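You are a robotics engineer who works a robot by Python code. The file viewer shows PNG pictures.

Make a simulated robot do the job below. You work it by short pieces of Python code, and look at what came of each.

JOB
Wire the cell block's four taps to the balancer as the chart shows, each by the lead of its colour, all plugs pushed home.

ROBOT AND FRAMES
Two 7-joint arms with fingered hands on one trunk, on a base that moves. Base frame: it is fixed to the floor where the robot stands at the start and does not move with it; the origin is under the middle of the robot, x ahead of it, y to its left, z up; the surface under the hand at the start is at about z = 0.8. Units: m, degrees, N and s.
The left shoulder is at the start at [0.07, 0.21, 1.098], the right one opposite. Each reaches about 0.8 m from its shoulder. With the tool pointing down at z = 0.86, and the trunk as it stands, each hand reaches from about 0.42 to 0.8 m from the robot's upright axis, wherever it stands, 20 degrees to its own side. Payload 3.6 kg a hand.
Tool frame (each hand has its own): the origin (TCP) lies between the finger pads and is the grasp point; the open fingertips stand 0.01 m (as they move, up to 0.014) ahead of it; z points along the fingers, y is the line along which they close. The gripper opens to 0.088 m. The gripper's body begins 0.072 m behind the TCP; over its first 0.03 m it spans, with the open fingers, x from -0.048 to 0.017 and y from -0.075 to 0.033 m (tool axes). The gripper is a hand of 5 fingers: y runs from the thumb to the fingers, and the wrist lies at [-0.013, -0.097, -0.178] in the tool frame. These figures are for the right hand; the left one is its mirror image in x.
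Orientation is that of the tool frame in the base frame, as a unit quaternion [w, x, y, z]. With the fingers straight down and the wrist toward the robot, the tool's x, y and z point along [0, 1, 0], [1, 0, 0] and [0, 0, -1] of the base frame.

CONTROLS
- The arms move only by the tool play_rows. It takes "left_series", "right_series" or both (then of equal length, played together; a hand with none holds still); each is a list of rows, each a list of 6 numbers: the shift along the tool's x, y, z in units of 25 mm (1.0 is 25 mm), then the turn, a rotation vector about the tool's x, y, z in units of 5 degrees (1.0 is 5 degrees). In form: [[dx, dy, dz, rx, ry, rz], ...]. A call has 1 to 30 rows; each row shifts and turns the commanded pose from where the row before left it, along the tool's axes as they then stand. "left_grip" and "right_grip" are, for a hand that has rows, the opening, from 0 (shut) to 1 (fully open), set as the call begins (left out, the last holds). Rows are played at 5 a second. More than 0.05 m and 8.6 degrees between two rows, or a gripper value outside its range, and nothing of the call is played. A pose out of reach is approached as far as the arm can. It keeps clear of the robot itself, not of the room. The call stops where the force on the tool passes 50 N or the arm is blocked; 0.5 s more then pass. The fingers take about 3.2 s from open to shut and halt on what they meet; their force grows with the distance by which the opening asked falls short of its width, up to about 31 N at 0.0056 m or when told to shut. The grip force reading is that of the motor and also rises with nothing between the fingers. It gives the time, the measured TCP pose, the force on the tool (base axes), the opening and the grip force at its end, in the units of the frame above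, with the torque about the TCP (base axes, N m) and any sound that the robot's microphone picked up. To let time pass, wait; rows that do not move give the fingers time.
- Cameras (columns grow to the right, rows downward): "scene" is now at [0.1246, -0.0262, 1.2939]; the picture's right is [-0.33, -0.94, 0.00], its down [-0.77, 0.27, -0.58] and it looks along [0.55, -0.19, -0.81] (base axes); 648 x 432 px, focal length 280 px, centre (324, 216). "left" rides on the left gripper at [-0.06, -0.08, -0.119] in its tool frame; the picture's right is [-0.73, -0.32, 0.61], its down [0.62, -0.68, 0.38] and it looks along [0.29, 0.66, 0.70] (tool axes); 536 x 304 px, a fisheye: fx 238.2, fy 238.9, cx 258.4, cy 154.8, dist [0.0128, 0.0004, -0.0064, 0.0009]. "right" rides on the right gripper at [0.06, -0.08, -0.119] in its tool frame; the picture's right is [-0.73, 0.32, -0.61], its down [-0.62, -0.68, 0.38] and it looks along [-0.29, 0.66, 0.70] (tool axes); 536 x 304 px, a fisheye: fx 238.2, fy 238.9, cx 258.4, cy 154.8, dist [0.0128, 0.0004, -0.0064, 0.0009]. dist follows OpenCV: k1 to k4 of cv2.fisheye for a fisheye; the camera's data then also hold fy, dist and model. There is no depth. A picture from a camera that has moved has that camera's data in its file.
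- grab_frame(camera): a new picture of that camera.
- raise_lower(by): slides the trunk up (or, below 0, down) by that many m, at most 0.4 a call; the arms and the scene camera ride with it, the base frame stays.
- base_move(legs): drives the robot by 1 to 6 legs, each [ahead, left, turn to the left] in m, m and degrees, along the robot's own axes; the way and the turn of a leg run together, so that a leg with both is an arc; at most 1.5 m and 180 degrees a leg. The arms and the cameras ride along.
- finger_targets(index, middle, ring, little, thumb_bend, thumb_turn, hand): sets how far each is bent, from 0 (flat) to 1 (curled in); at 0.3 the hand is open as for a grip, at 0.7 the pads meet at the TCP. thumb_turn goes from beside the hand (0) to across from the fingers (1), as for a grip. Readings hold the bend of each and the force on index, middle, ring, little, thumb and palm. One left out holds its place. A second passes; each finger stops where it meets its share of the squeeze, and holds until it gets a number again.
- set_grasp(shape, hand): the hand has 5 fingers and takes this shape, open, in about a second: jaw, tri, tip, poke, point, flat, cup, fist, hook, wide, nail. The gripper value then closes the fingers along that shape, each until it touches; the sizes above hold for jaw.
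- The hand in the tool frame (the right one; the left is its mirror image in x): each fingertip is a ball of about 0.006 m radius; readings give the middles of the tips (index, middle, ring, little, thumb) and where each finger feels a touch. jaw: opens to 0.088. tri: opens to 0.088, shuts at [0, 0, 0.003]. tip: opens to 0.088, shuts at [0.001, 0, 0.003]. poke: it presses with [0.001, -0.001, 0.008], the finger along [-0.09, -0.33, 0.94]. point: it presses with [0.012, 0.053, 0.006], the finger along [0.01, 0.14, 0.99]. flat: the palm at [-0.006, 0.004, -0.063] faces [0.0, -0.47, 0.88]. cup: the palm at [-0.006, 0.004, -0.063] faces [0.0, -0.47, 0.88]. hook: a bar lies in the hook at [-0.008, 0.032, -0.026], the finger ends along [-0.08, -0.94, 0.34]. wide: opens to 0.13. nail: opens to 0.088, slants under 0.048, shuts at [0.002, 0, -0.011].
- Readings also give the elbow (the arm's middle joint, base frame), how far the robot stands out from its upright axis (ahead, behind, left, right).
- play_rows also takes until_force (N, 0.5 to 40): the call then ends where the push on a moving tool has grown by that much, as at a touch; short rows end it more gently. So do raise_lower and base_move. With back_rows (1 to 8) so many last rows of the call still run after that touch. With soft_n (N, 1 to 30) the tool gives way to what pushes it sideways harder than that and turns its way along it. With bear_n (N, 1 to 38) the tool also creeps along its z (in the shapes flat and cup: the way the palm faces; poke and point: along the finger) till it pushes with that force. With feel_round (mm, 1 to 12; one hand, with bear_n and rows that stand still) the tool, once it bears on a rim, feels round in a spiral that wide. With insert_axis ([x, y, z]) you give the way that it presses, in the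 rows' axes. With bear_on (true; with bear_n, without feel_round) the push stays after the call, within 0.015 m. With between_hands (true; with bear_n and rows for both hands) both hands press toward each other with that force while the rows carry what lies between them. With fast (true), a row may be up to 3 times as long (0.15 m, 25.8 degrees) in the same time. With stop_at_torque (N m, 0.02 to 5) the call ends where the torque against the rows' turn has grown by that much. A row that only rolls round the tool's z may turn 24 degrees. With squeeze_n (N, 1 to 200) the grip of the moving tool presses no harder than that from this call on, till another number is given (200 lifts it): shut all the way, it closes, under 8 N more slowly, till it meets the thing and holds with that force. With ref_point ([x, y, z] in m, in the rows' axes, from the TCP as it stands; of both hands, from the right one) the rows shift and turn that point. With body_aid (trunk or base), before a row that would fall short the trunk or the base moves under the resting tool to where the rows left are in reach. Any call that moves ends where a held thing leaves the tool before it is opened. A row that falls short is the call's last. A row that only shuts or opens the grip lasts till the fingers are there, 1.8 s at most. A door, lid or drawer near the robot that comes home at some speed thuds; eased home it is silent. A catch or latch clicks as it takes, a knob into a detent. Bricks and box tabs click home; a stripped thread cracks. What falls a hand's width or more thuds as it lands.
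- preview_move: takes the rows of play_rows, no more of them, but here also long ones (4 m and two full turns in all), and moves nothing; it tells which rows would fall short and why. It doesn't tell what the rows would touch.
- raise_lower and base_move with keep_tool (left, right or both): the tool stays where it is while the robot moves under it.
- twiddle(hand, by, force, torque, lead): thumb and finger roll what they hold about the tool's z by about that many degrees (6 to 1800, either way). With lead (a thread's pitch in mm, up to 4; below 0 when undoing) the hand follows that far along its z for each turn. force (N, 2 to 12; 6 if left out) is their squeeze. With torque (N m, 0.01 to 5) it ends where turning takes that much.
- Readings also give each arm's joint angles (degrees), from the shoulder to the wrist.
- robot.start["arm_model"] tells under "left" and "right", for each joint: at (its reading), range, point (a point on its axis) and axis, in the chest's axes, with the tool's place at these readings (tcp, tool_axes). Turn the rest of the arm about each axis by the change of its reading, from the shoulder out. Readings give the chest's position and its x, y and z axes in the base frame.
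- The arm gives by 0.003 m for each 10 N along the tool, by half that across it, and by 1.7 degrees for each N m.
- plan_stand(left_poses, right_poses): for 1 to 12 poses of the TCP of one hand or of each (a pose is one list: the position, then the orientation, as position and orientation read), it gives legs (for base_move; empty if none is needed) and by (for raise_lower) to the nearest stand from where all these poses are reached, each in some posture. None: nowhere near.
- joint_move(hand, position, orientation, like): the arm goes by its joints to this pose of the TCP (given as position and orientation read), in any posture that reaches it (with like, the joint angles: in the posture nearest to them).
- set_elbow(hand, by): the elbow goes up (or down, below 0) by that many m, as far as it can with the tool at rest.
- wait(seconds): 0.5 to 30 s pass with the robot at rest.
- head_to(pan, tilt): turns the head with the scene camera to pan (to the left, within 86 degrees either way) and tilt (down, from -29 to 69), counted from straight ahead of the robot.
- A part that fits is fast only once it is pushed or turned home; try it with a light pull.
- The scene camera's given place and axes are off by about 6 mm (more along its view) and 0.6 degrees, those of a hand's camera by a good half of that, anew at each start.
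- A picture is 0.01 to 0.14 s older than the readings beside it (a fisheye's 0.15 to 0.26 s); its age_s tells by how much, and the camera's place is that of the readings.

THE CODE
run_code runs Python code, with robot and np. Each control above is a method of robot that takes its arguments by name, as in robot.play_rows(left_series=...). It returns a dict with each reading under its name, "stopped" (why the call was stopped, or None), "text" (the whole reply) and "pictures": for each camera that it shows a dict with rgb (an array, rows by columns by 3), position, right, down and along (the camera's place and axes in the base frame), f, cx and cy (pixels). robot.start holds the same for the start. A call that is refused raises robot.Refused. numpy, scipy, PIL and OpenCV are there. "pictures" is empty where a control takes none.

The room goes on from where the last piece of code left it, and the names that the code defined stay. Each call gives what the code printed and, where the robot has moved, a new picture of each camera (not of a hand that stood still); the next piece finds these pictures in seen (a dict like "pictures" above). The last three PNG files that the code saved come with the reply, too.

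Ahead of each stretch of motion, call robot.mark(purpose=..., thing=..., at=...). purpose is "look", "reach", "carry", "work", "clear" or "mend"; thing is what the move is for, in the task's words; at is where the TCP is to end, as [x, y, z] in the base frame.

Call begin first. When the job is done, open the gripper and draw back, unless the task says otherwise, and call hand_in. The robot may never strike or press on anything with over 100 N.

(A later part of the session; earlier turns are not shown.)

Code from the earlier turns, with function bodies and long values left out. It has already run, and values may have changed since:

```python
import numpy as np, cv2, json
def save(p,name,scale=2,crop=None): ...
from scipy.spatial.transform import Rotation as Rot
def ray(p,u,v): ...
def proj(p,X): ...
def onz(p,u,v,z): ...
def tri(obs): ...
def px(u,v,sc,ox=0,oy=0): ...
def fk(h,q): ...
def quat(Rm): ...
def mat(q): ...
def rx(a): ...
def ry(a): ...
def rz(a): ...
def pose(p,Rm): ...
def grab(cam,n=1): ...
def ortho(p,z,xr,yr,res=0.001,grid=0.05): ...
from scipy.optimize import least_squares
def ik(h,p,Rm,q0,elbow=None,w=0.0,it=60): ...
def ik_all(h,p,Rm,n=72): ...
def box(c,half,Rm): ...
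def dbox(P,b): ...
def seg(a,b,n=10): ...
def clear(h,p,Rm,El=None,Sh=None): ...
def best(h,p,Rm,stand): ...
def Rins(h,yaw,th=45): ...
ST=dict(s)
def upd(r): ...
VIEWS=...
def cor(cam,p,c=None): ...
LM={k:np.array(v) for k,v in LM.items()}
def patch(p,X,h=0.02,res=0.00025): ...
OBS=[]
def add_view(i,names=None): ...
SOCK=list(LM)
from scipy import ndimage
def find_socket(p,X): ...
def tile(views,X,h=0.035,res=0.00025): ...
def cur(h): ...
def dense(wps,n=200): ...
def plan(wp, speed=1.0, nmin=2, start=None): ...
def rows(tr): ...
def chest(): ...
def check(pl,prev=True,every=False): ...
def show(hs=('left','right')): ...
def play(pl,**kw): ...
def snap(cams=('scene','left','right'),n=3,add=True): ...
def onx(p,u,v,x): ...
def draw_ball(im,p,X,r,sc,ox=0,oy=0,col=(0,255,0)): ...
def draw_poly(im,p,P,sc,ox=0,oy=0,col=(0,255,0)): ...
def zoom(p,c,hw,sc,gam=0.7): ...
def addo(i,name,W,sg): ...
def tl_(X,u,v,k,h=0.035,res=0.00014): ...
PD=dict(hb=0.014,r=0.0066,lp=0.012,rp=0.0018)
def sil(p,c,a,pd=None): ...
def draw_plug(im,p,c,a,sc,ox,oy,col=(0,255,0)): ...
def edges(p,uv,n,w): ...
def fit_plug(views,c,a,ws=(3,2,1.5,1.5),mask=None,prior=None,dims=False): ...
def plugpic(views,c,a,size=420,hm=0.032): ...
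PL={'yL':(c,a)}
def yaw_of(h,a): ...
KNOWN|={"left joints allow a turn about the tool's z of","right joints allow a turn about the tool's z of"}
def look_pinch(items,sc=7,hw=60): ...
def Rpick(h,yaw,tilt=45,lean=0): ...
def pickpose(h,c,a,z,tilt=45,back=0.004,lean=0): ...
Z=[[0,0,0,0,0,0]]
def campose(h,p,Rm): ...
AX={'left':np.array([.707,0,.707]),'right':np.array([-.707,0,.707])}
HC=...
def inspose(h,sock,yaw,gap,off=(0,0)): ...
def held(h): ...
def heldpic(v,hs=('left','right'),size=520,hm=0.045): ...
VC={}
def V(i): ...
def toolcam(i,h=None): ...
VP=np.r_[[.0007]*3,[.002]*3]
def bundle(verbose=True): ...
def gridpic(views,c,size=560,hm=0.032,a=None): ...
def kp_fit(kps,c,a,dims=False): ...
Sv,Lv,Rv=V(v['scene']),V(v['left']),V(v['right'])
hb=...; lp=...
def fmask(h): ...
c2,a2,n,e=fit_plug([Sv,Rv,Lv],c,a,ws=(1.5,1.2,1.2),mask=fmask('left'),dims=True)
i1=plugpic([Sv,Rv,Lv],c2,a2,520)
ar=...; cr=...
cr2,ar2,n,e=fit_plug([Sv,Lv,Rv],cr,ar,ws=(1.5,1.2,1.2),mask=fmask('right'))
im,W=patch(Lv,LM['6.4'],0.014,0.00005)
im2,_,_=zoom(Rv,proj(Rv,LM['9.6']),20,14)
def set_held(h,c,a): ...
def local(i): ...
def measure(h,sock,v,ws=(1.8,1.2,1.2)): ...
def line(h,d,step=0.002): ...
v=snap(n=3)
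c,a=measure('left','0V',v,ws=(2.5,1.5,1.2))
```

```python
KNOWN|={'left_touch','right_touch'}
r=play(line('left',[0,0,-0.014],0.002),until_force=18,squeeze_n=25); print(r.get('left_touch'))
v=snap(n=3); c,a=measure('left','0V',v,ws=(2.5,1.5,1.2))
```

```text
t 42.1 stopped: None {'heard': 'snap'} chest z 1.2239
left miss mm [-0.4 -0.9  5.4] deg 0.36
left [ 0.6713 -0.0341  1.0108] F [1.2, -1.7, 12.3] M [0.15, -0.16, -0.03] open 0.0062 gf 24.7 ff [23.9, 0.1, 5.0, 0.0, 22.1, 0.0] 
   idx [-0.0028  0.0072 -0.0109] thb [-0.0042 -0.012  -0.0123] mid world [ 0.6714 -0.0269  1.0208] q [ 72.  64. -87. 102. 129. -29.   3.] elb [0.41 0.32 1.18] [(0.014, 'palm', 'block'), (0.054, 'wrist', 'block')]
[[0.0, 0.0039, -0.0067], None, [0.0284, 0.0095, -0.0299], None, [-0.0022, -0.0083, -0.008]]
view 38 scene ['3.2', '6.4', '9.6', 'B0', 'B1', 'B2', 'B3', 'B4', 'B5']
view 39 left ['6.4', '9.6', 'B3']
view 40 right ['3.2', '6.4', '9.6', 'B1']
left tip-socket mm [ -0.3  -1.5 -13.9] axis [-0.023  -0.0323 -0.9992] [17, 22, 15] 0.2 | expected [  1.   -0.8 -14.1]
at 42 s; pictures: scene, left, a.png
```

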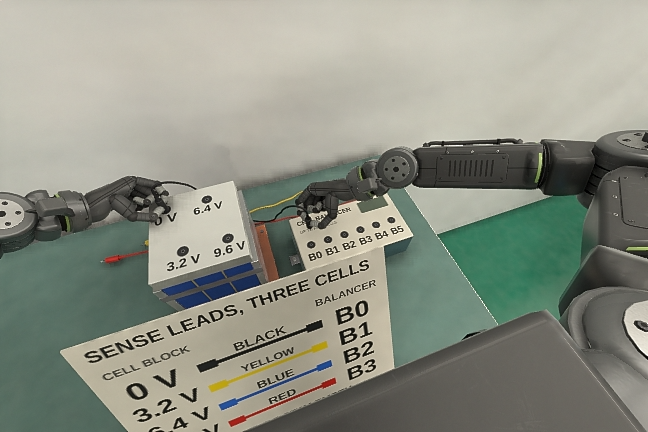

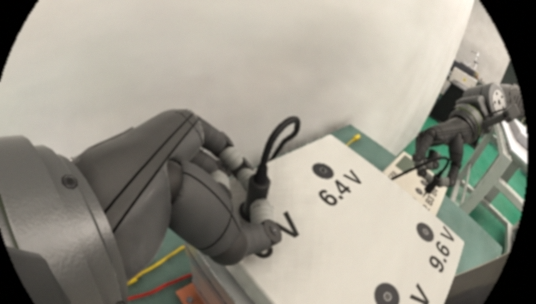

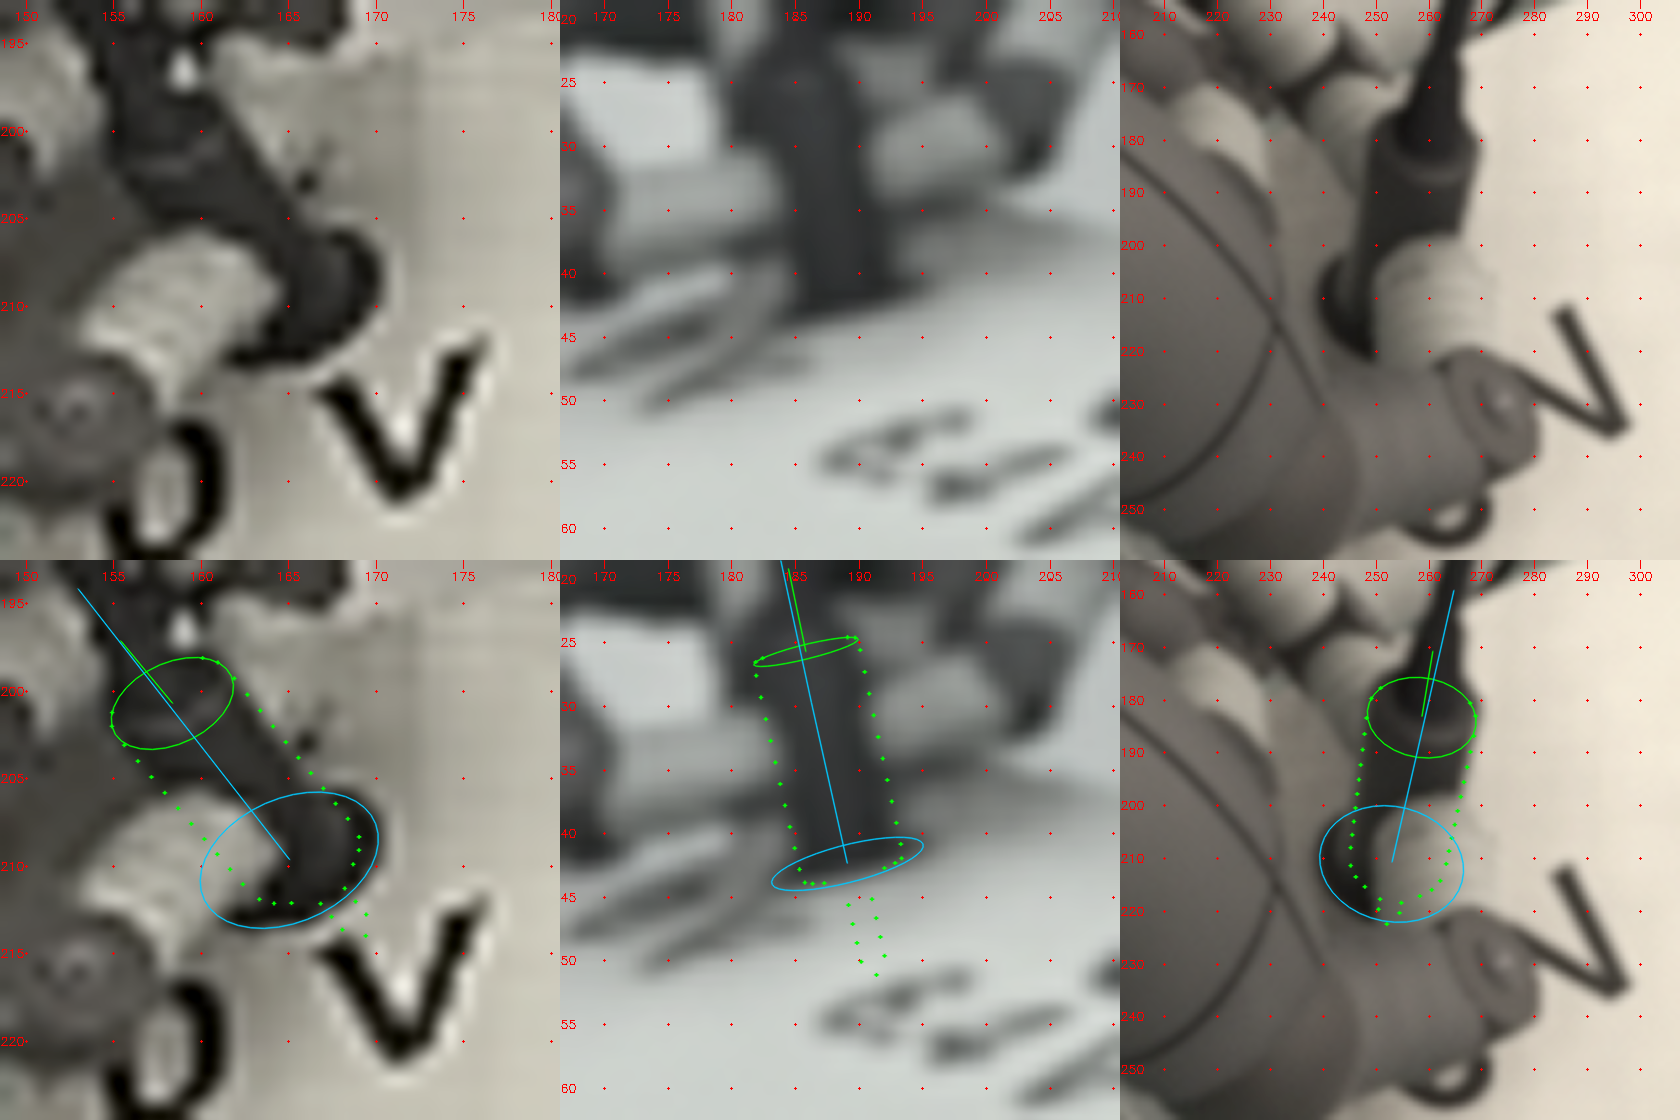

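```python
pl=line('left',[0,0,0.0068],0.0023); pl['left']+=[pl['left'][-1]]*3
r=play(pl); print(r['text'][-300:])
```

```text
t 43.5 stopped: None {'left_mean force': [-0.39, -1.02, -2.06], 'right_mean force': [0.15, 0.16, -0.26]} chest z 1.2216
left miss mm [-0.6  1.2 -6.7] deg 0.30
left [ 0.6707 -0.0329  1.0109] F [-2.2, -0.1, -1.4] M [-0.07, 0.04, 0.0] open 0.0055 gf 25.2 ff [19.2, 0.0, 0.0, 0.0, 21.0, 0.1] 
   idx [-0.0027  0.0074 -0.0091] thb [-0.0028 -0.0127 -0.0124] mid world [ 0.6706 -0.0257  1.0198] q [ 72.  64. -87. 102. 128. -29.   4.] elb [0.41 0.32 1.18] [(0.014, 'palm', 'block'), (0.055, 'wrist', 'block')]
, -130.0]
trunk travel left (down, up): [-0.759, 0.181]
robot x, y, heading: [0.1446, -0.1281, -5.5]
stands out: [0.567, 0.267, 0.54, 0.538]
chest position: [0.1491, -0.1296, 1.2216]
chest axes: [[0.9955, -0.0952, -0.0026], [0.0952, 0.9955, 0.0], [0.0026, -0.0003, 1.0]]
head pan, tilt: [-19.3, 54.4]
at 44 s; pictures: scene
```

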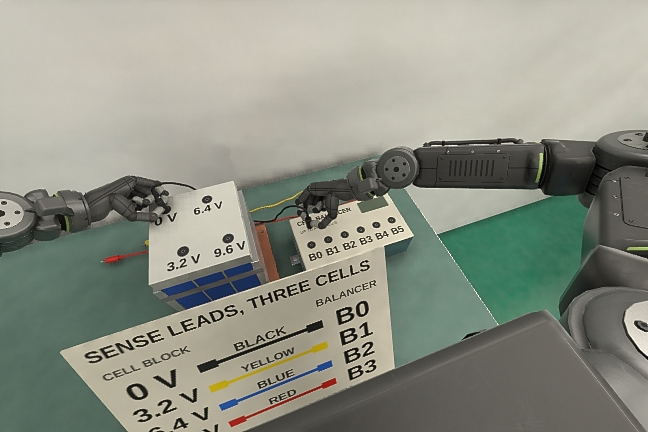

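```python
# refresh the right plug's pose in the hand from the pictures already taken
est=[]
for vv in({'scene':32,'left':33,'right':34},{'scene':35,'left':36,'right':37}):
    est.append(measure('right','B0',vv))
c0,a0=held('right'); set_held('right',(c0+est[0][0]+est[1][0])/3,a0+est[0][1]+est[1][1])
robot.mark(purpose='clear',thing='black plug in 0 V',at=[0.70,0.03,1.07])
r=upd(robot.play_rows(left_series=Z,left_grip=0.028/0.088)); show(['left'])
p1,Rl=cur('left'); u=rz(-25)@[0,1,0]
robot.mark(purpose='carry',thing='black plug to B0',at=[0.56,-0.26,0.9])
B=inspose('right','B0',25,0.003)
pl=plan({'left':[(p1+0.025*u+[0,0,0.012],Rl),(p1+0.06*u+[0,0,0.07],Rpick('left',-20,-35))],'right':[(B[0]+[0,0,0.04],B[1]),B]},speed=0.4)
check(pl,prev=False); r=play(pl)
v=snap(n=5); c,a=measure('right','B0',{k:v[k] for k in('scene','right')})
```

```text
right tip-socket mm [-2.5  0.3 67.6] axis [-0.026  -0.0761 -0.9968] [22, 25, 20] 0.21 | expected [-2.4 -1.  68. ]
right tip-socket mm [-2.5  0.2 67.3] axis [-0.0277 -0.0838 -0.9961] [22, 23, 20] 0.16 | expected [-2.4 -1.  68. ]
left [ 0.6711 -0.0316  1.0116] F [0.2, -0.5, 0.9] M [0.0, -0.03, 0.03] open 0.0273 gf 0.0 ff [0.0, 0.0, 0.4, 0.0, 0.0, 0.0] 
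   idx [-0.0019  0.0197 -0.01  ] thb [-0.0014 -0.0212 -0.0119] mid world [ 0.6731 -0.0245  1.0199] q [ 72.  64. -87. 102. 128. -29.   4.] elb [0.41 0.32 1.18] [(0.015, 'palm', 'block'), (0.057, 'wrist', 'block')]
left 11 rows; end q [ 91.  68. -91. 103. 108. -43.  25.] elbow [0.41 0.33 1.22] err 0.0000 [((0.015, 0), ('palm', 'block')), ((0.057, 0), ('wrist', 'block')), ((0.116, 0), ('cam', 'block')), ((0.125, 0), ('fore', 'block'))]
right 11 rows; end q [ 53.  59. -85. 106. 126. -23. -13.] elbow [ 0.32 -0.61  1.12] err 0.0000 [((0.035, 11), ('palm', 'bal')), ((0.053, 11), ('wrist', 'bal')), ((0.057, 3), ('cam', 'chart')), ((0.09, 11), ('fore', 'bal'))]
t 47.9 stopped: None {} chest z 1.2216
left miss mm [-0.6 -1.8  0.9] deg 0.18
right miss mm [-1.6  1.8  0.4] deg 0.15
left [0.6959 0.021  1.0825] F [-0.7, -0.5, -0.4] M [-0.01, 0.0, 0.02] open 0.0273 gf 0.1 ff [0.1, 0.0, 0.1, 0.0, 0.0, 0.0] 
   idx [-0.0019  0.0197 -0.01  ] thb [-0.0014 -0.0212 -0.0119] mid world [0.6969 0.0259 1.0924] q [ 91.  68. -91. 104. 108. -42.  26.] elb [0.4  0.33 1.22] [(0.117, 'palm', 'block'), (0.132, 'palm', 'wall')]
right [ 0.5589 -0.2606  0.9021] F [0.0, 0.1, 0.0] M [-0.02, 0.03, 0.02] open 0.0074 gf 4.8 ff [3.8, 0.0, 0.0, 0.0, 3.8, 0.1] 
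   idx [ 0.0034  0.008  -0.0103] thb [ 0.0029 -0.0131 -0.011 ] mid world [ 0.5586 -0.2673  0.9113] q [ 52.  60. -84. 107. 125. -23. -12.] elb [ 0.32 -0.61  1.11] [(0.035, 'palm', 'bal'), (0.054, 'wrist', 'bal')]
view 41 scene ['3.2', '6.4', '9.6', 'B2', 'B3', 'B4', 'B5']
view 42 left ['3.2', '6.4', '9.6']
view 43 right []
right tip-socket mm [-0.1  1.8  3.9] axis [ 0.0116  0.0132 -0.9998] [22, 19] 0.09 | expected [-1.5  1.8  3.4]
at 48 s; pictures: scene, right, left, a.png
```

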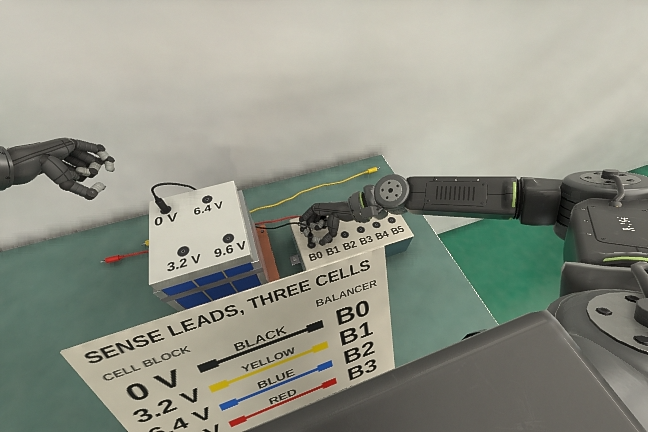

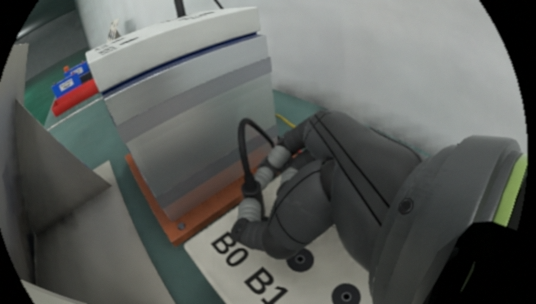

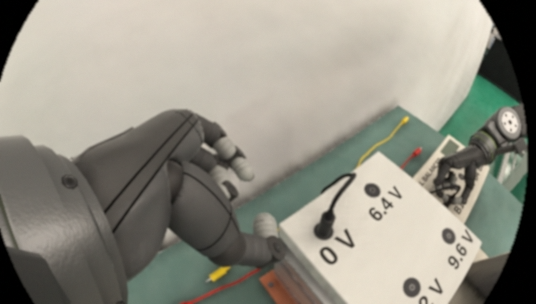

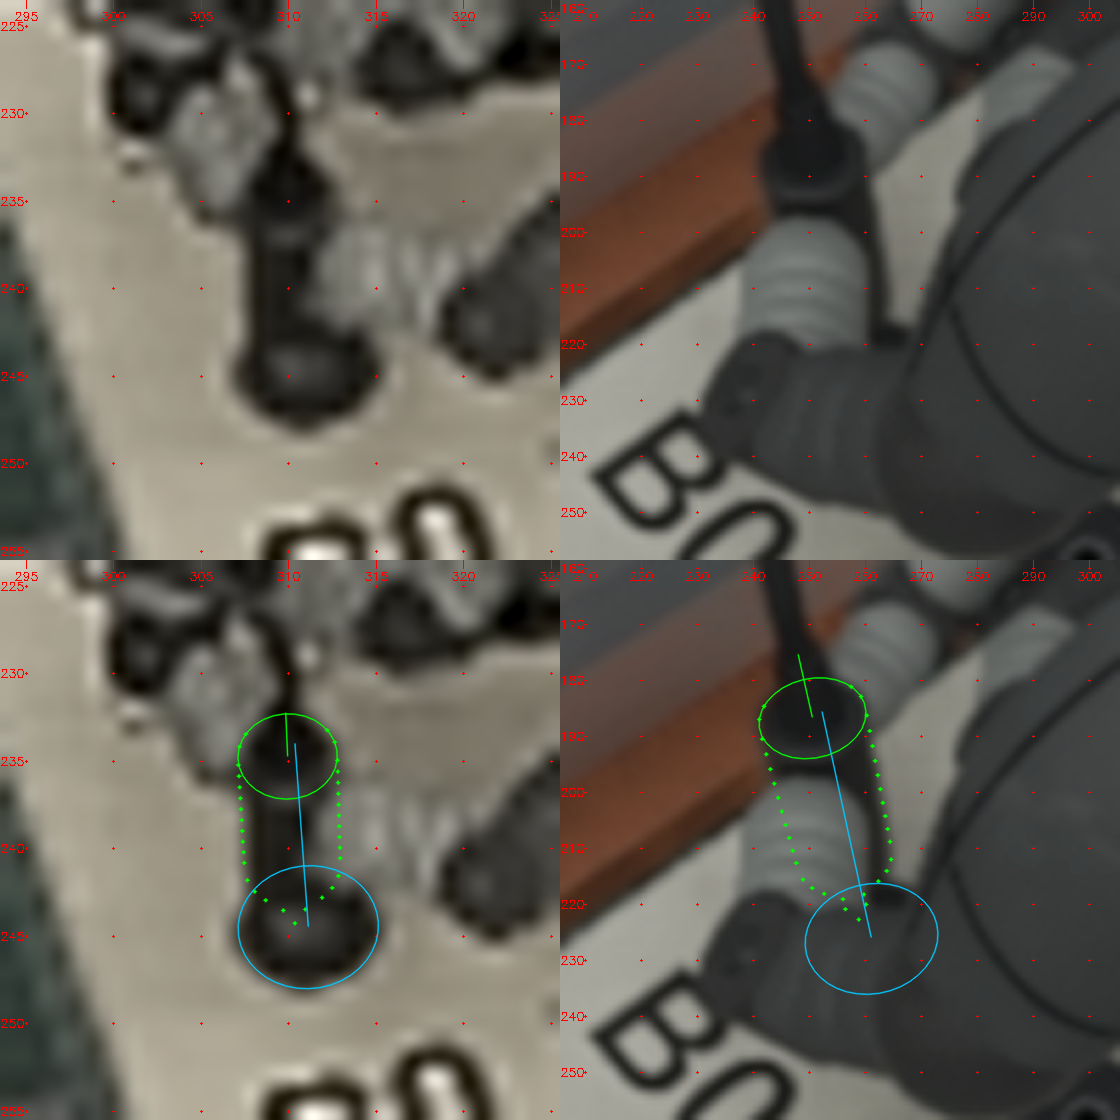

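```python
def ring_fit(p,X,r=0.009,ws=(3,1.5,1.5)):
    X=np.array(X,float); t=np.linspace(0,2*np.pi,48,endpoint=False); U=np.c_[np.cos(t),np.sin(t),0*t]; H,Wd=p['rgb'].shape[:2]; g=p['rgb'].astype(np.float32).mean(2); dr=0
    for w in ws:
        uv=proj(p,X+r*U); T=proj(p,X+r*U+1e-4*np.c_[-np.sin(t),np.cos(t),0*t])-uv; T/=np.linalg.norm(T,axis=1)[:,None]; n=np.c_[-T[:,1],T[:,0]]
        off,ok,m=edges(p,uv,n,w); ok&=(uv[:,0]>4)&(uv[:,0]<Wd-5)&(uv[:,1]>4)&(uv[:,1]<H-5)
        sm=lambda rr: ndimage.map_coordinates(g,proj(p,X+rr*U)[:,::-1].T,order=1)
        o,i=sm(r+0.0035),sm(r-0.003); ok&=(o>0.72*np.percentile(o,85))&(o>i*1.5+8)
        if ok.sum()<18: return None
        tg=(uv+off[:,None]*n)[ok]
        rr=least_squares(lambda x:np.r_[((proj(p,X+[x[0],x[1],0]+(r+x[2])*U[ok])-tg)*n[ok]).sum(1)/0.2,x[2]/0.0002],np.zeros(3),loss='soft_l1',x_scale=0.001); X=X+[rr.x[0],rr.x[1],0]
    if np.median(np.abs(rr.fun))>1.2: return None
    return X,int(ok.sum())
USED={'0V'}
def add_view(i,names=None):
    p=V(i); got=[]
    for k in (names or SOCK):
        if k in USED or (LM[k]-p['position'])@p['along']<0.02: continue
        f=find_socket(p,LM[k])
        if f is not None: OBS.append((i,k,f[0],0.25)); got.append((k,0)); continue
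        if np.linalg.norm(p['position']-LM[k])<0.3:
            f=ring_fit(p,LM[k])
            if f is not None: OBS.append((i,k,proj(p,f[0]),0.4)); got.append((k+'*%s'%((f[0]-LM[k])[:2]*1000).round(1),0))
    return got
print(add_view(43)); p=V(43); im,ox,oy=zoom(p,(300,245),65,6,0.6); t=np.linspace(0,2*np.pi,40)
for k in('B0','B1','B2','B3'):
    for rr in(0.009,0.002): draw_poly(im,p,LM[k]+rr*np.c_[np.cos(t),np.sin(t),0*t],6,ox,oy,(0,200,255))
c,a=measure('right','B0',{k:v[k] for k in('scene','right')}); save(im,'a.png',1)
```

```text
[('B1*[0.2 0.2]', 0), ('B2*[0.3 0.1]', 0)]
right tip-socket mm [-0.2  1.8  3.5] axis [ 0.0108  0.0126 -0.9999] [22, 19] 0.1 | expected [-1.5  1.8  3.4]
at 48 s; pictures: a.png
```

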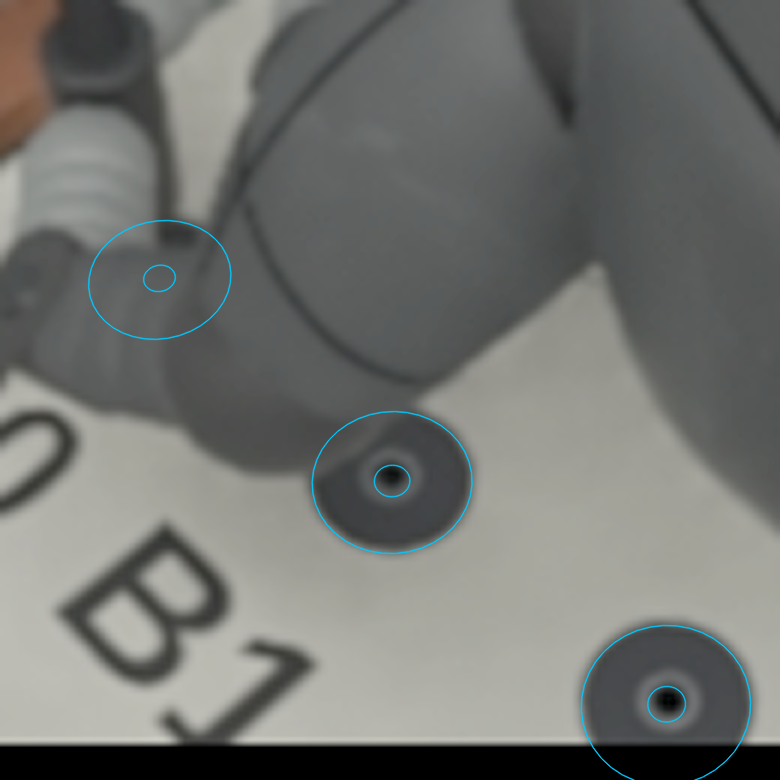

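```python
def tipoff(h,sock):
    c,a=held(h); return c+a*(PD['hb']+PD['lp'])-LM[sock]
def feed(h,sock):
    o=tipoff(h,sock); p,Rm=cur(h); p1=p+[-o[0],-o[1],-min(0.001,max(o[2]-0.002,0))]; end=p+[-o[0],-o[1],-o[2]-0.0065]
    n=int(np.ceil((p1[2]-end[2])/0.0016)); tr=[(p,Rm),(p1,Rm)]+[(p1+(end-p1)*i/n,Rm) for i in range(1,n+1)]
    r=play({h:tr},until_force=4,squeeze_n=25); o=tipoff(h,sock); print('tip now',(o*1000).round(1)); return o
def home(h,sock,extra=0.0055):
    o=tipoff(h,sock); r=play(line(h,[0,0,-(PD['lp']+o[2]+extra)],0.002),until_force=20,squeeze_n=25); print('touch',r.get(h+'_touch'),'tip now',(tipoff(h,sock)*1000).round(1)); return r
c0,a0=held('right'); set_held('right',c*0.7+c0*0.3,a*0.7+a0*0.3)
robot.mark(purpose='work',thing='black plug into B0',at=[0.5595,-0.2624,0.885])
o=feed('right','B0')
if o[2]<-0.004: r=home('right','B0')
v=snap(('scene','right'),n=3); c,a=measure('right','B0',v,ws=(2.5,1.5,1.2))
```

```text
t 50.1 stopped: stopped in row 7 (right hand): the force on the tool changed by as much as was asked; the commanded pose now lies on the row's line, as far along as the tool got {'stopped in row 7 (right hand)': "the force on the tool changed by as much as was asked; the commanded pose now lies on the row's line, as far along as the tool got"} chest z 1.2216
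right miss mm [ 1.1 -1.6  2.3] deg 0.00
right [ 0.5606 -0.264   0.8944] F [-0.9, -0.8, -2.3] M [0.02, 0.01, -0.02] open 0.0043 gf 23.4 ff [19.2, 0.0, 0.0, 0.1, 20.1, 0.0] 
   idx [ 0.0033  0.0077 -0.0082] thb [ 0.0035 -0.0118 -0.0112] mid world [ 0.5604 -0.2697  0.9032] q [ 50.  59. -83. 106. 126. -23. -14.] elb [ 0.32 -0.61  1.11] [(0.027, 'palm', 'bal'), (0.046, 'wrist', 'bal')]
tip now [ 1.1 -1.6 -4.2]
t 52.1 stopped: None {'heard': 'snap'} chest z 1.2232
right miss mm [ 0.1 -0.3  4.5] deg 0.30
right [ 0.5607 -0.2643  0.8841] F [-0.2, 1.0, 13.0] M [-0.07, -0.01, 0.02] open 0.0049 gf 25.1 ff [25.4, 0.1, 0.1, 0.0, 24.9, 0.1] 
   idx [ 0.003   0.0074 -0.01  ] thb [ 0.0051 -0.0117 -0.0104] mid world [ 0.5603 -0.27    0.8937] q [ 48.  58. -81. 103. 127. -24. -17.] elb [ 0.32 -0.6   1.1 ] [(0.017, 'palm', 'bal'), (0.035, 'wrist', 'bal')]
touch [[0.0013, 0.0048, -0.0057], None, None, None, [0.0026, -0.0077, -0.0052]] tip now [  1.3  -1.9 -14.5]
view 44 scene ['3.2', '6.4', '9.6', 'B2']
view 45 right ['B1*[ 0.1 -0.3]', 'B2']
right tip-socket mm [  5.8   0.8 -17.7] axis [ 0.1282  0.0254 -0.9914] [18, 8] 0.24 | expected [  1.3  -1.9 -14.5]
at 52 s; pictures: scene, right, a.png
```

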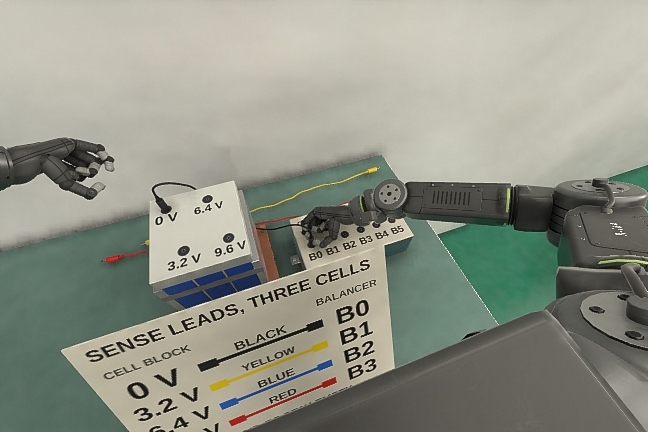

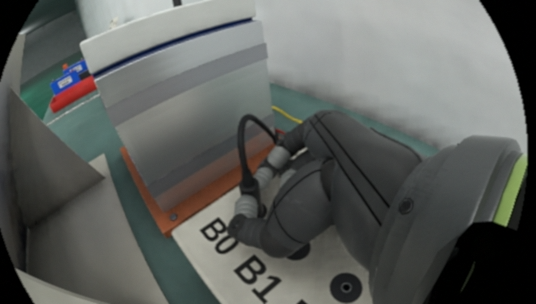

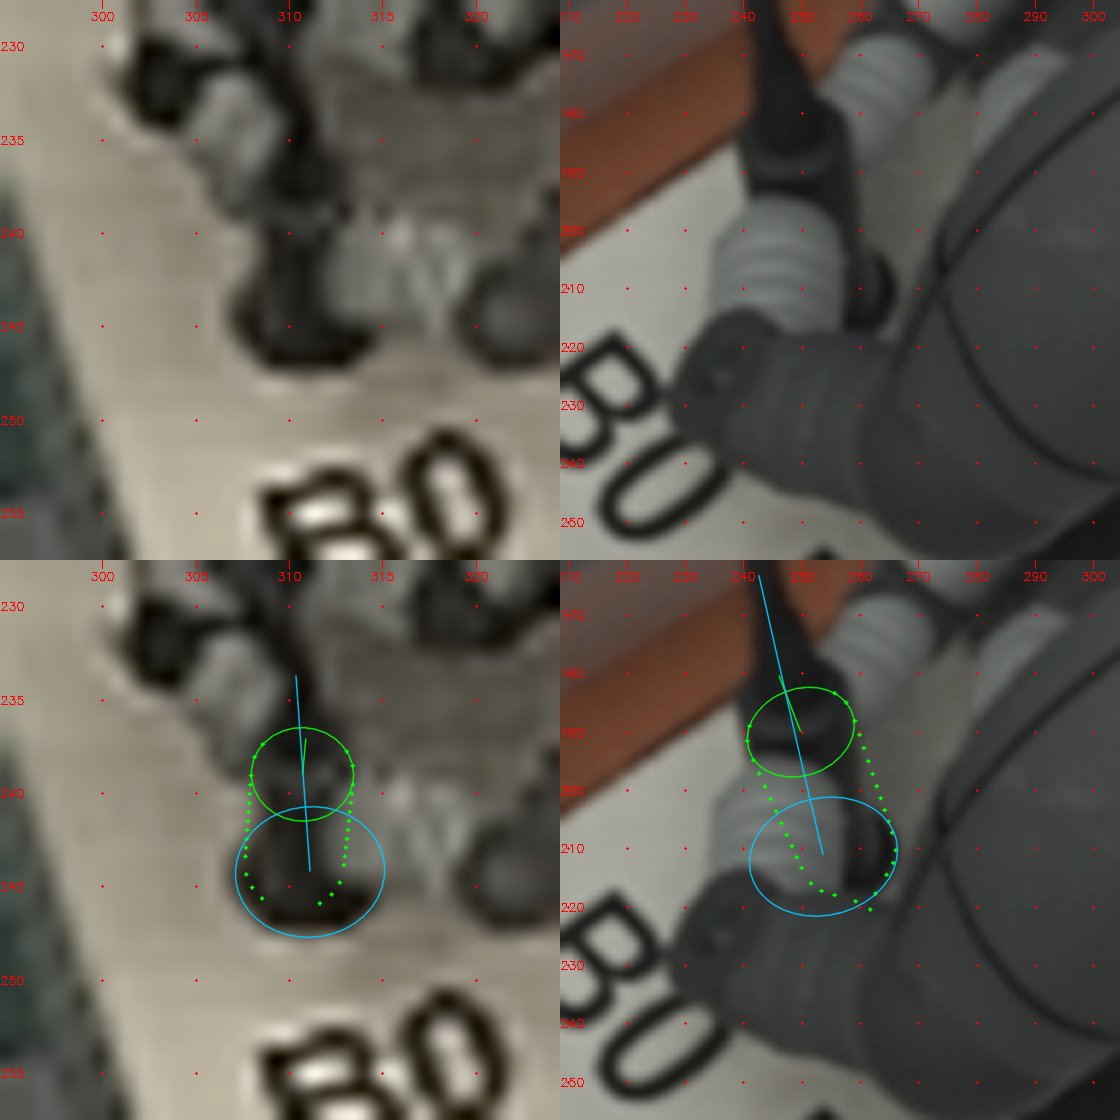

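```python
def pull(h,d):
    z0=cur(h)[0][2]; pl=line(h,[0,0,d],0.0023); pl[h]+=[pl[h][-1]]*2; r=play(pl); dz=cur(h)[0][2]-z0; print('rose mm',round(dz*1000,1)); return r[h+'_mean force'][2],dz
f,dz=pull('right',0.0062); USED.add('B0')
if f<-1 and dz<0.0025:
    robot.mark(purpose='clear',thing='black plug in B0',at=[0.58,-0.31,0.94])
    r=upd(robot.play_rows(right_series=Z,right_grip=0.026/0.088))
PDK=dict(PD); PD.update(hb=0.014,r=0.0065,lp=0.0135)
p2,Rr=cur('right'); u=rz(25)@[0,-1,0]
A=pickpose('left',*PL['yL'],0.845,tilt=-8,back=-0.005,lean=6)
pl=plan({'left':[([0.72,0.07,1.06],Rpick('left',-15,-28)),([0.755,0.105,0.98],Rpick('left',-7,-17,3)),([0.77,0.098,0.90],Rpick('left',-3,-11,5)),A],
 'right':[(p2+0.025*u+[0,0,0.014],Rr),([0.62,-0.38,0.95],Rpick('right',18,-25)),([0.70,-0.46,0.94],Rpick('right',5,15)),([0.745,-0.48,0.88],Rpick('right',0,45))]},speed=0.9)
check(pl)
```

```text
t 53.7 stopped: None {'left_mean force': [-0.2, -0.11, -0.1], 'right_mean force': [-0.58, 0.9, -0.52]} chest z 1.2233
right miss mm [-0.4  0.1 -4.2] deg 0.30
right [ 0.5603 -0.2642  0.8861] F [-1.4, 1.3, 0.2] M [-0.01, 0.04, -0.01] open 0.0045 gf 20.7 ff [11.8, 0.0, 0.0, 0.0, 12.1, 0.1] 
   idx [ 0.0045  0.0077 -0.0092] thb [ 0.0013 -0.012  -0.0109] mid world [ 0.5602 -0.2705  0.8947] q [ 49.  58. -82. 104. 126. -24. -15.] elb [ 0.31 -0.6   1.1 ] [(0.019, 'palm', 'bal'), (0.038, 'wrist', 'bal')]
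rose mm 2.0
left 22 rows; end q [  76.   47. -106.   77.   64.  -34.   54.] elbow [0.48 0.26 1.16] err 0.0000 [((0.011, 22), ('cam', 'block')), ((0.066, 21), ('palm', 'wall')), ((0.071, 22), ('palm', 'table')), ((0.071, 22), ('wrist', 'block'))]
right 22 rows; end q [  75.   35. -106.   79.   22.  -73.   51.] elbow [ 0.44 -0.52  1.15] err 0.0000 [((0.019, 0), ('palm', 'bal')), ((0.035, 22), ('cam', 'bal')), ((0.038, 0), ('wrist', 'bal')), ((0.051, 22), ('palm', 'wall'))]
every row is in reach
at 54 s; pictures: scene
```

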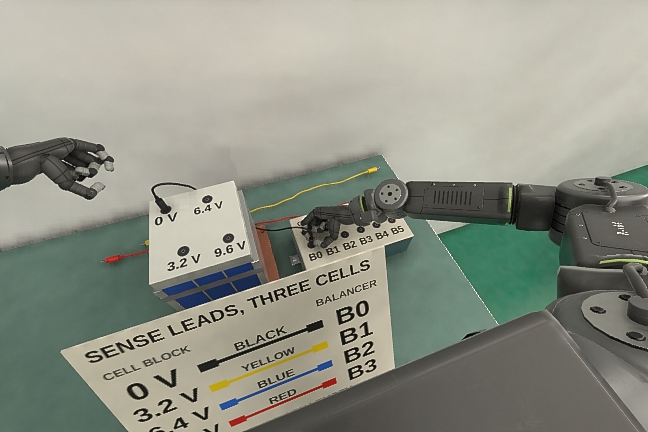

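```python
f,dz=pull('right',0.0012)
```

```text
t 54.5 stopped: None {'left_mean force': [0.14, 0.29, 0.21], 'right_mean force': [-1.61, 1.29, -3.23]} chest z 1.2233
right miss mm [-0.4 -0.2 -0.9] deg 0.16
right [ 0.5599 -0.2644  0.8864] F [-1.5, 1.1, -3.6] M [0.01, 0.04, -0.03] open 0.0033 gf 24.9 ff [20.3, 0.0, 0.0, 0.1, 21.0, 0.0] 
   idx [ 0.0033  0.0075 -0.009 ] thb [ 0.0013 -0.012  -0.0109] mid world [ 0.5599 -0.271   0.8945] q [ 49.  58. -82. 104. 126. -24. -15.] elb [ 0.31 -0.6   1.1 ] [(0.019, 'palm', 'bal'), (0.038, 'wrist', 'bal')]
rose mm 0.3
at 55 s; pictures: scene
```

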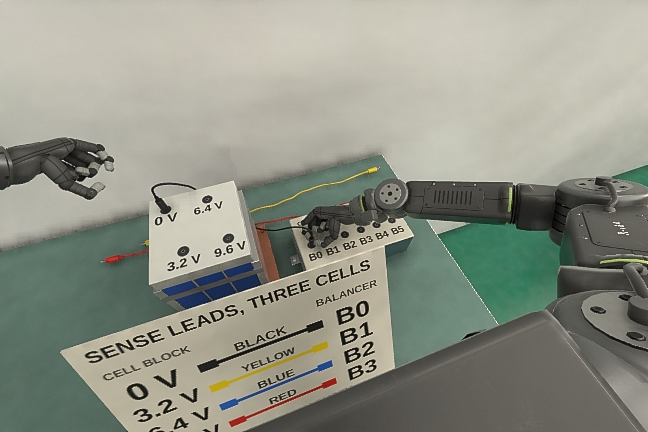

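```python
robot.mark(purpose='clear',thing='black plug in B0',at=[0.57,-0.29,0.90])
r=upd(robot.play_rows(right_series=Z,right_grip=0.026/0.088))
p2,Rr=cur('right'); u=rz(25)@[0,-1,0]
A=pickpose('left',*PL['yL'],0.85,tilt=-12,back=-0.005,lean=6)
robot.mark(purpose='reach',thing='yellow lead, both plugs',at=[float(x) for x in A[0]])
pl=plan({'left':[([0.71,0.05,1.078],Rpick('left',-17,-31)),([0.755,0.10,1.0],Rpick('left',-7,-20,3)),([0.77,0.097,0.91],Rpick('left',-3,-14,5)),A],
 'right':[(p2+0.025*u+[0,0,0.014],Rr),([0.62,-0.38,0.95],Rpick('right',18,-25)),([0.69,-0.46,0.94],Rpick('right',5,10)),([0.745,-0.48,0.89],Rpick('right',0,38))]},speed=0.9)
r=play(pl,left_grip=0.023/0.088)
v=snap()
save(VIEWS[v['scene']][1],'a.png',4,(60,140,430,300))
save(VIEWS[v['right']][1],'b.png',3)
```

```text
t 61.5 stopped: None {} chest z 1.2224
left miss mm [ 0.1  1.9 -0.6] deg 0.31
right miss mm [-1.7  0.4  1.3] deg 0.15
left [0.7732 0.0902 0.8382] F [-0.6, -0.2, 1.2] M [-0.02, 0.01, 0.01] open 0.0232 gf 0.1 ff [0.0, 0.0, 0.0, 0.1, 0.1, 0.1] 
   idx [-0.001   0.0166 -0.0105] thb [-0.0012 -0.0184 -0.0122] mid world [0.7735 0.0915 0.8496] q [  75.   50. -106.   77.   69.  -31.   51.] elb [0.47 0.27 1.16] [(0.022, 'cam', 'block'), (0.067, 'palm', 'wall')]
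right [ 0.7433 -0.4796  0.8913] F [-0.8, 0.6, -0.6] M [-0.01, -0.02, 0.02] open 0.0254 gf 0.1 ff [0.1, 0.0, 0.0, 0.0, 0.1, 0.1] 
   idx [ 0.0014  0.0187 -0.0098] thb [ 0.0016 -0.0185 -0.012 ] mid world [ 0.7434 -0.4717  0.899 ] q [  75.   39. -102.   83.   26.  -70.   50.] elb [ 0.42 -0.54  1.16] [(0.052, 'palm', 'wall'), (0.061, 'cam', 'bal')]
view 46 scene ['3.2', '6.4', '9.6', 'B1', 'B2', 'B3', 'B4', 'B5']
view 47 left []
view 48 right []
at 62 s; pictures: scene, right, left, a.png, b.png
```

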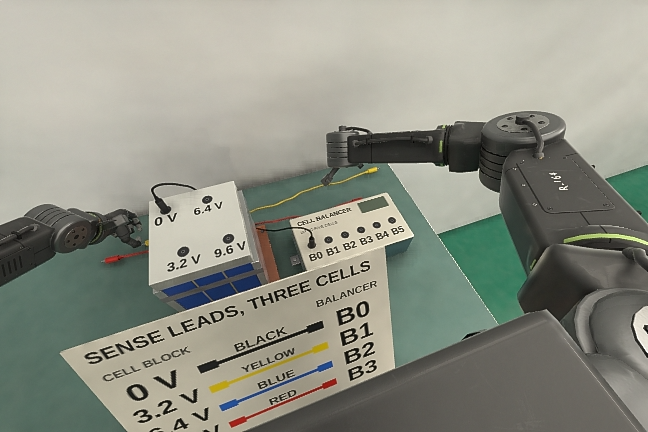

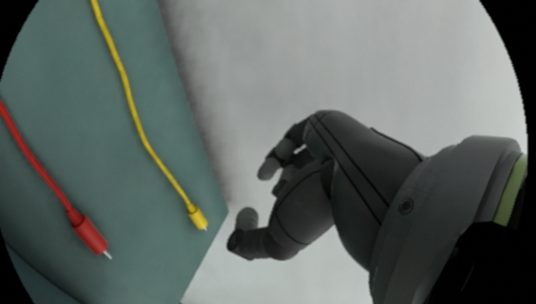

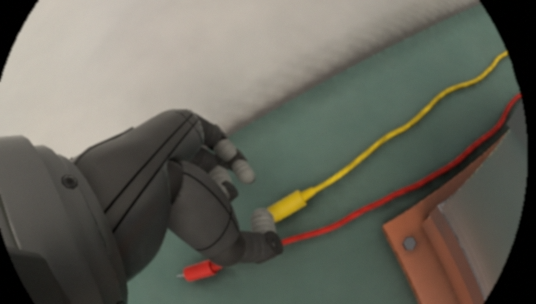

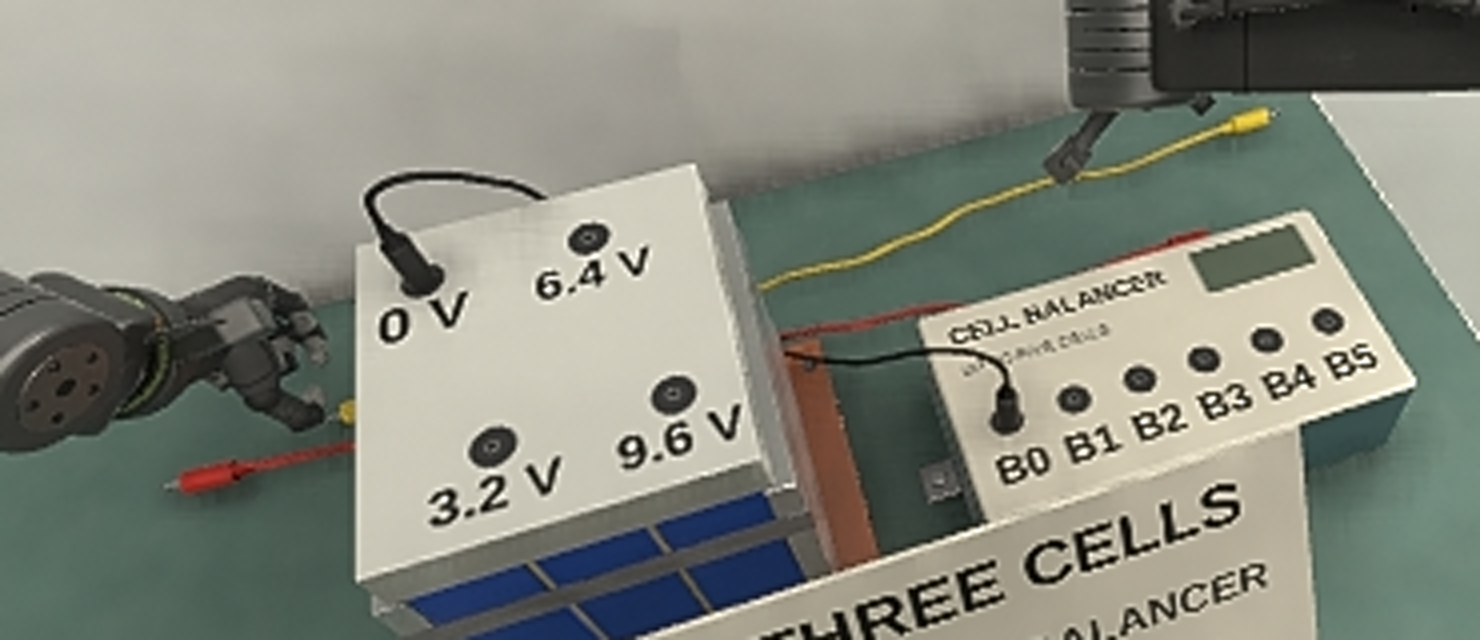

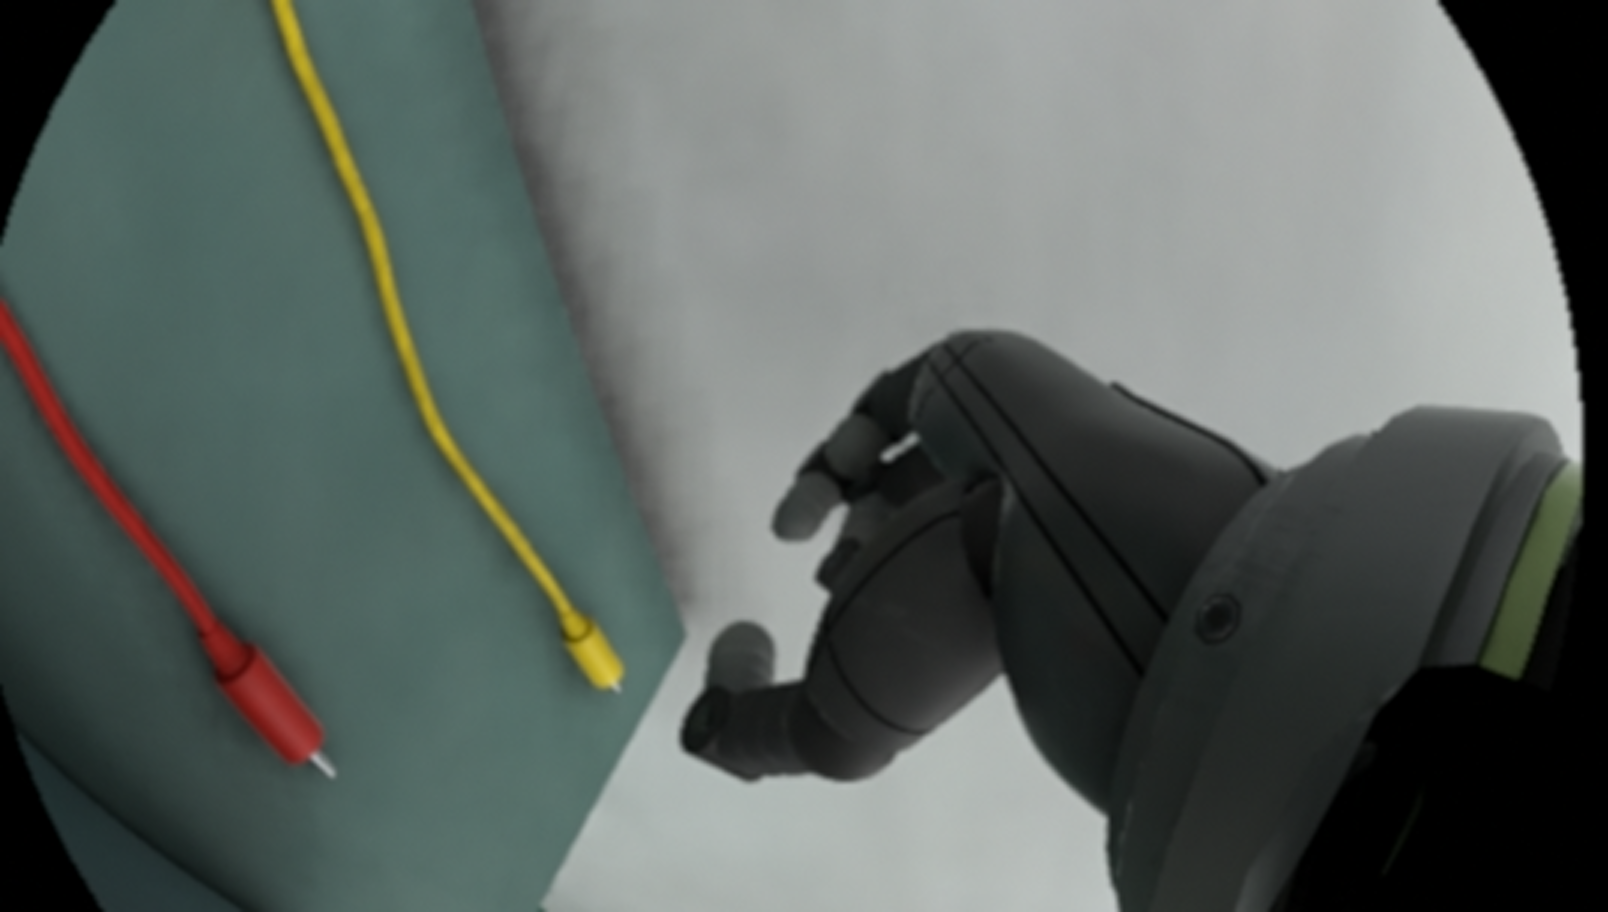

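```python
def table_fit(i,c,a,h=None,z=0.8065,ws=(4,2.5,1.5,1.2)):
    c,a,n,e=fit_plug([V(i)],c,a,ws=ws,mask=fmask(h) if h else None,prior=lambda c,a:np.r_[(c[2]-z)/0.0002,a[2]/0.01]); print('fit',c,a,n,round(e,2)); return c,a
def table_init(i,uvr,uvf,z=0.8065):
    r_,f_=onz(V(i),*uvr,z),onz(V(i),*uvf,z); return (r_+f_)/2,(f_-r_)/np.linalg.norm(f_-r_)
PL['yL']=table_fit(47,*PL['yL'],'left')
PL['yR']=table_fit(48,*table_init(48,px(578,633,3),px(610,677,3)))
PL['rR']=table_fit(48,*table_init(48,px(240,665,3),px(303,745,3)))
PL['rL']=table_fit(13,*table_init(13,px(1262,722,3),px(1182,790,3)))
save(np.hstack([plugpic([V(i)],*PL[k]) for i,k in((47,'yL'),(48,'yR'),(48,'rR'),(13,'rL'))]),'b.png',1)
A=pickpose('left',*PL['yL'],0.8075,tilt=-12,back=-0.004,lean=6)
robot.mark(purpose='reach',thing='yellow lead, left plug',at=[float(x) for x in A[0]])
r=play(plan({'left':[(A[0]+[0,0,0.018],A[1]),A]},speed=0.2),until_force=3)
v=look_pinch((('left','yL'),),6)
```

```text
fit [0.7722 0.0835 0.8065] [ 0.0319  0.9995 -0.0006] [23] 0.06
fit [ 0.7566 -0.5521  0.8064] [ 0.023  -0.9991 -0.0349] [29] 0.09
fit [ 0.6727 -0.4546  0.8064] [-0.1493 -0.9887 -0.0105] [35] 0.17
fit [0.7612 0.1758 0.8065] [ 0.1383  0.989  -0.0522] [33] 0.18
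t 64.0 stopped: None {} chest z 1.2225
left miss mm [-0.8 -0.8  1.1] deg 0.39
left [0.7712 0.0853 0.7974] F [0.3, -0.4, 1.5] M [0.01, 0.02, -0.04] open 0.0228 gf 0.1 ff [0.9, 0.0, 0.0, 0.1, 0.0, 0.0] 
   idx [-0.0016  0.017  -0.0111] thb [-0.0012 -0.0184 -0.0122] mid world [0.7718 0.0863 0.8091] q [  70.   46. -105.   71.   68.  -27.   50.] elb [0.47 0.25 1.14] [(0.017, 'cam', 'block'), (0.033, 'palm', 'table')]
at 64 s; pictures: scene, left, b.png, a.png
```

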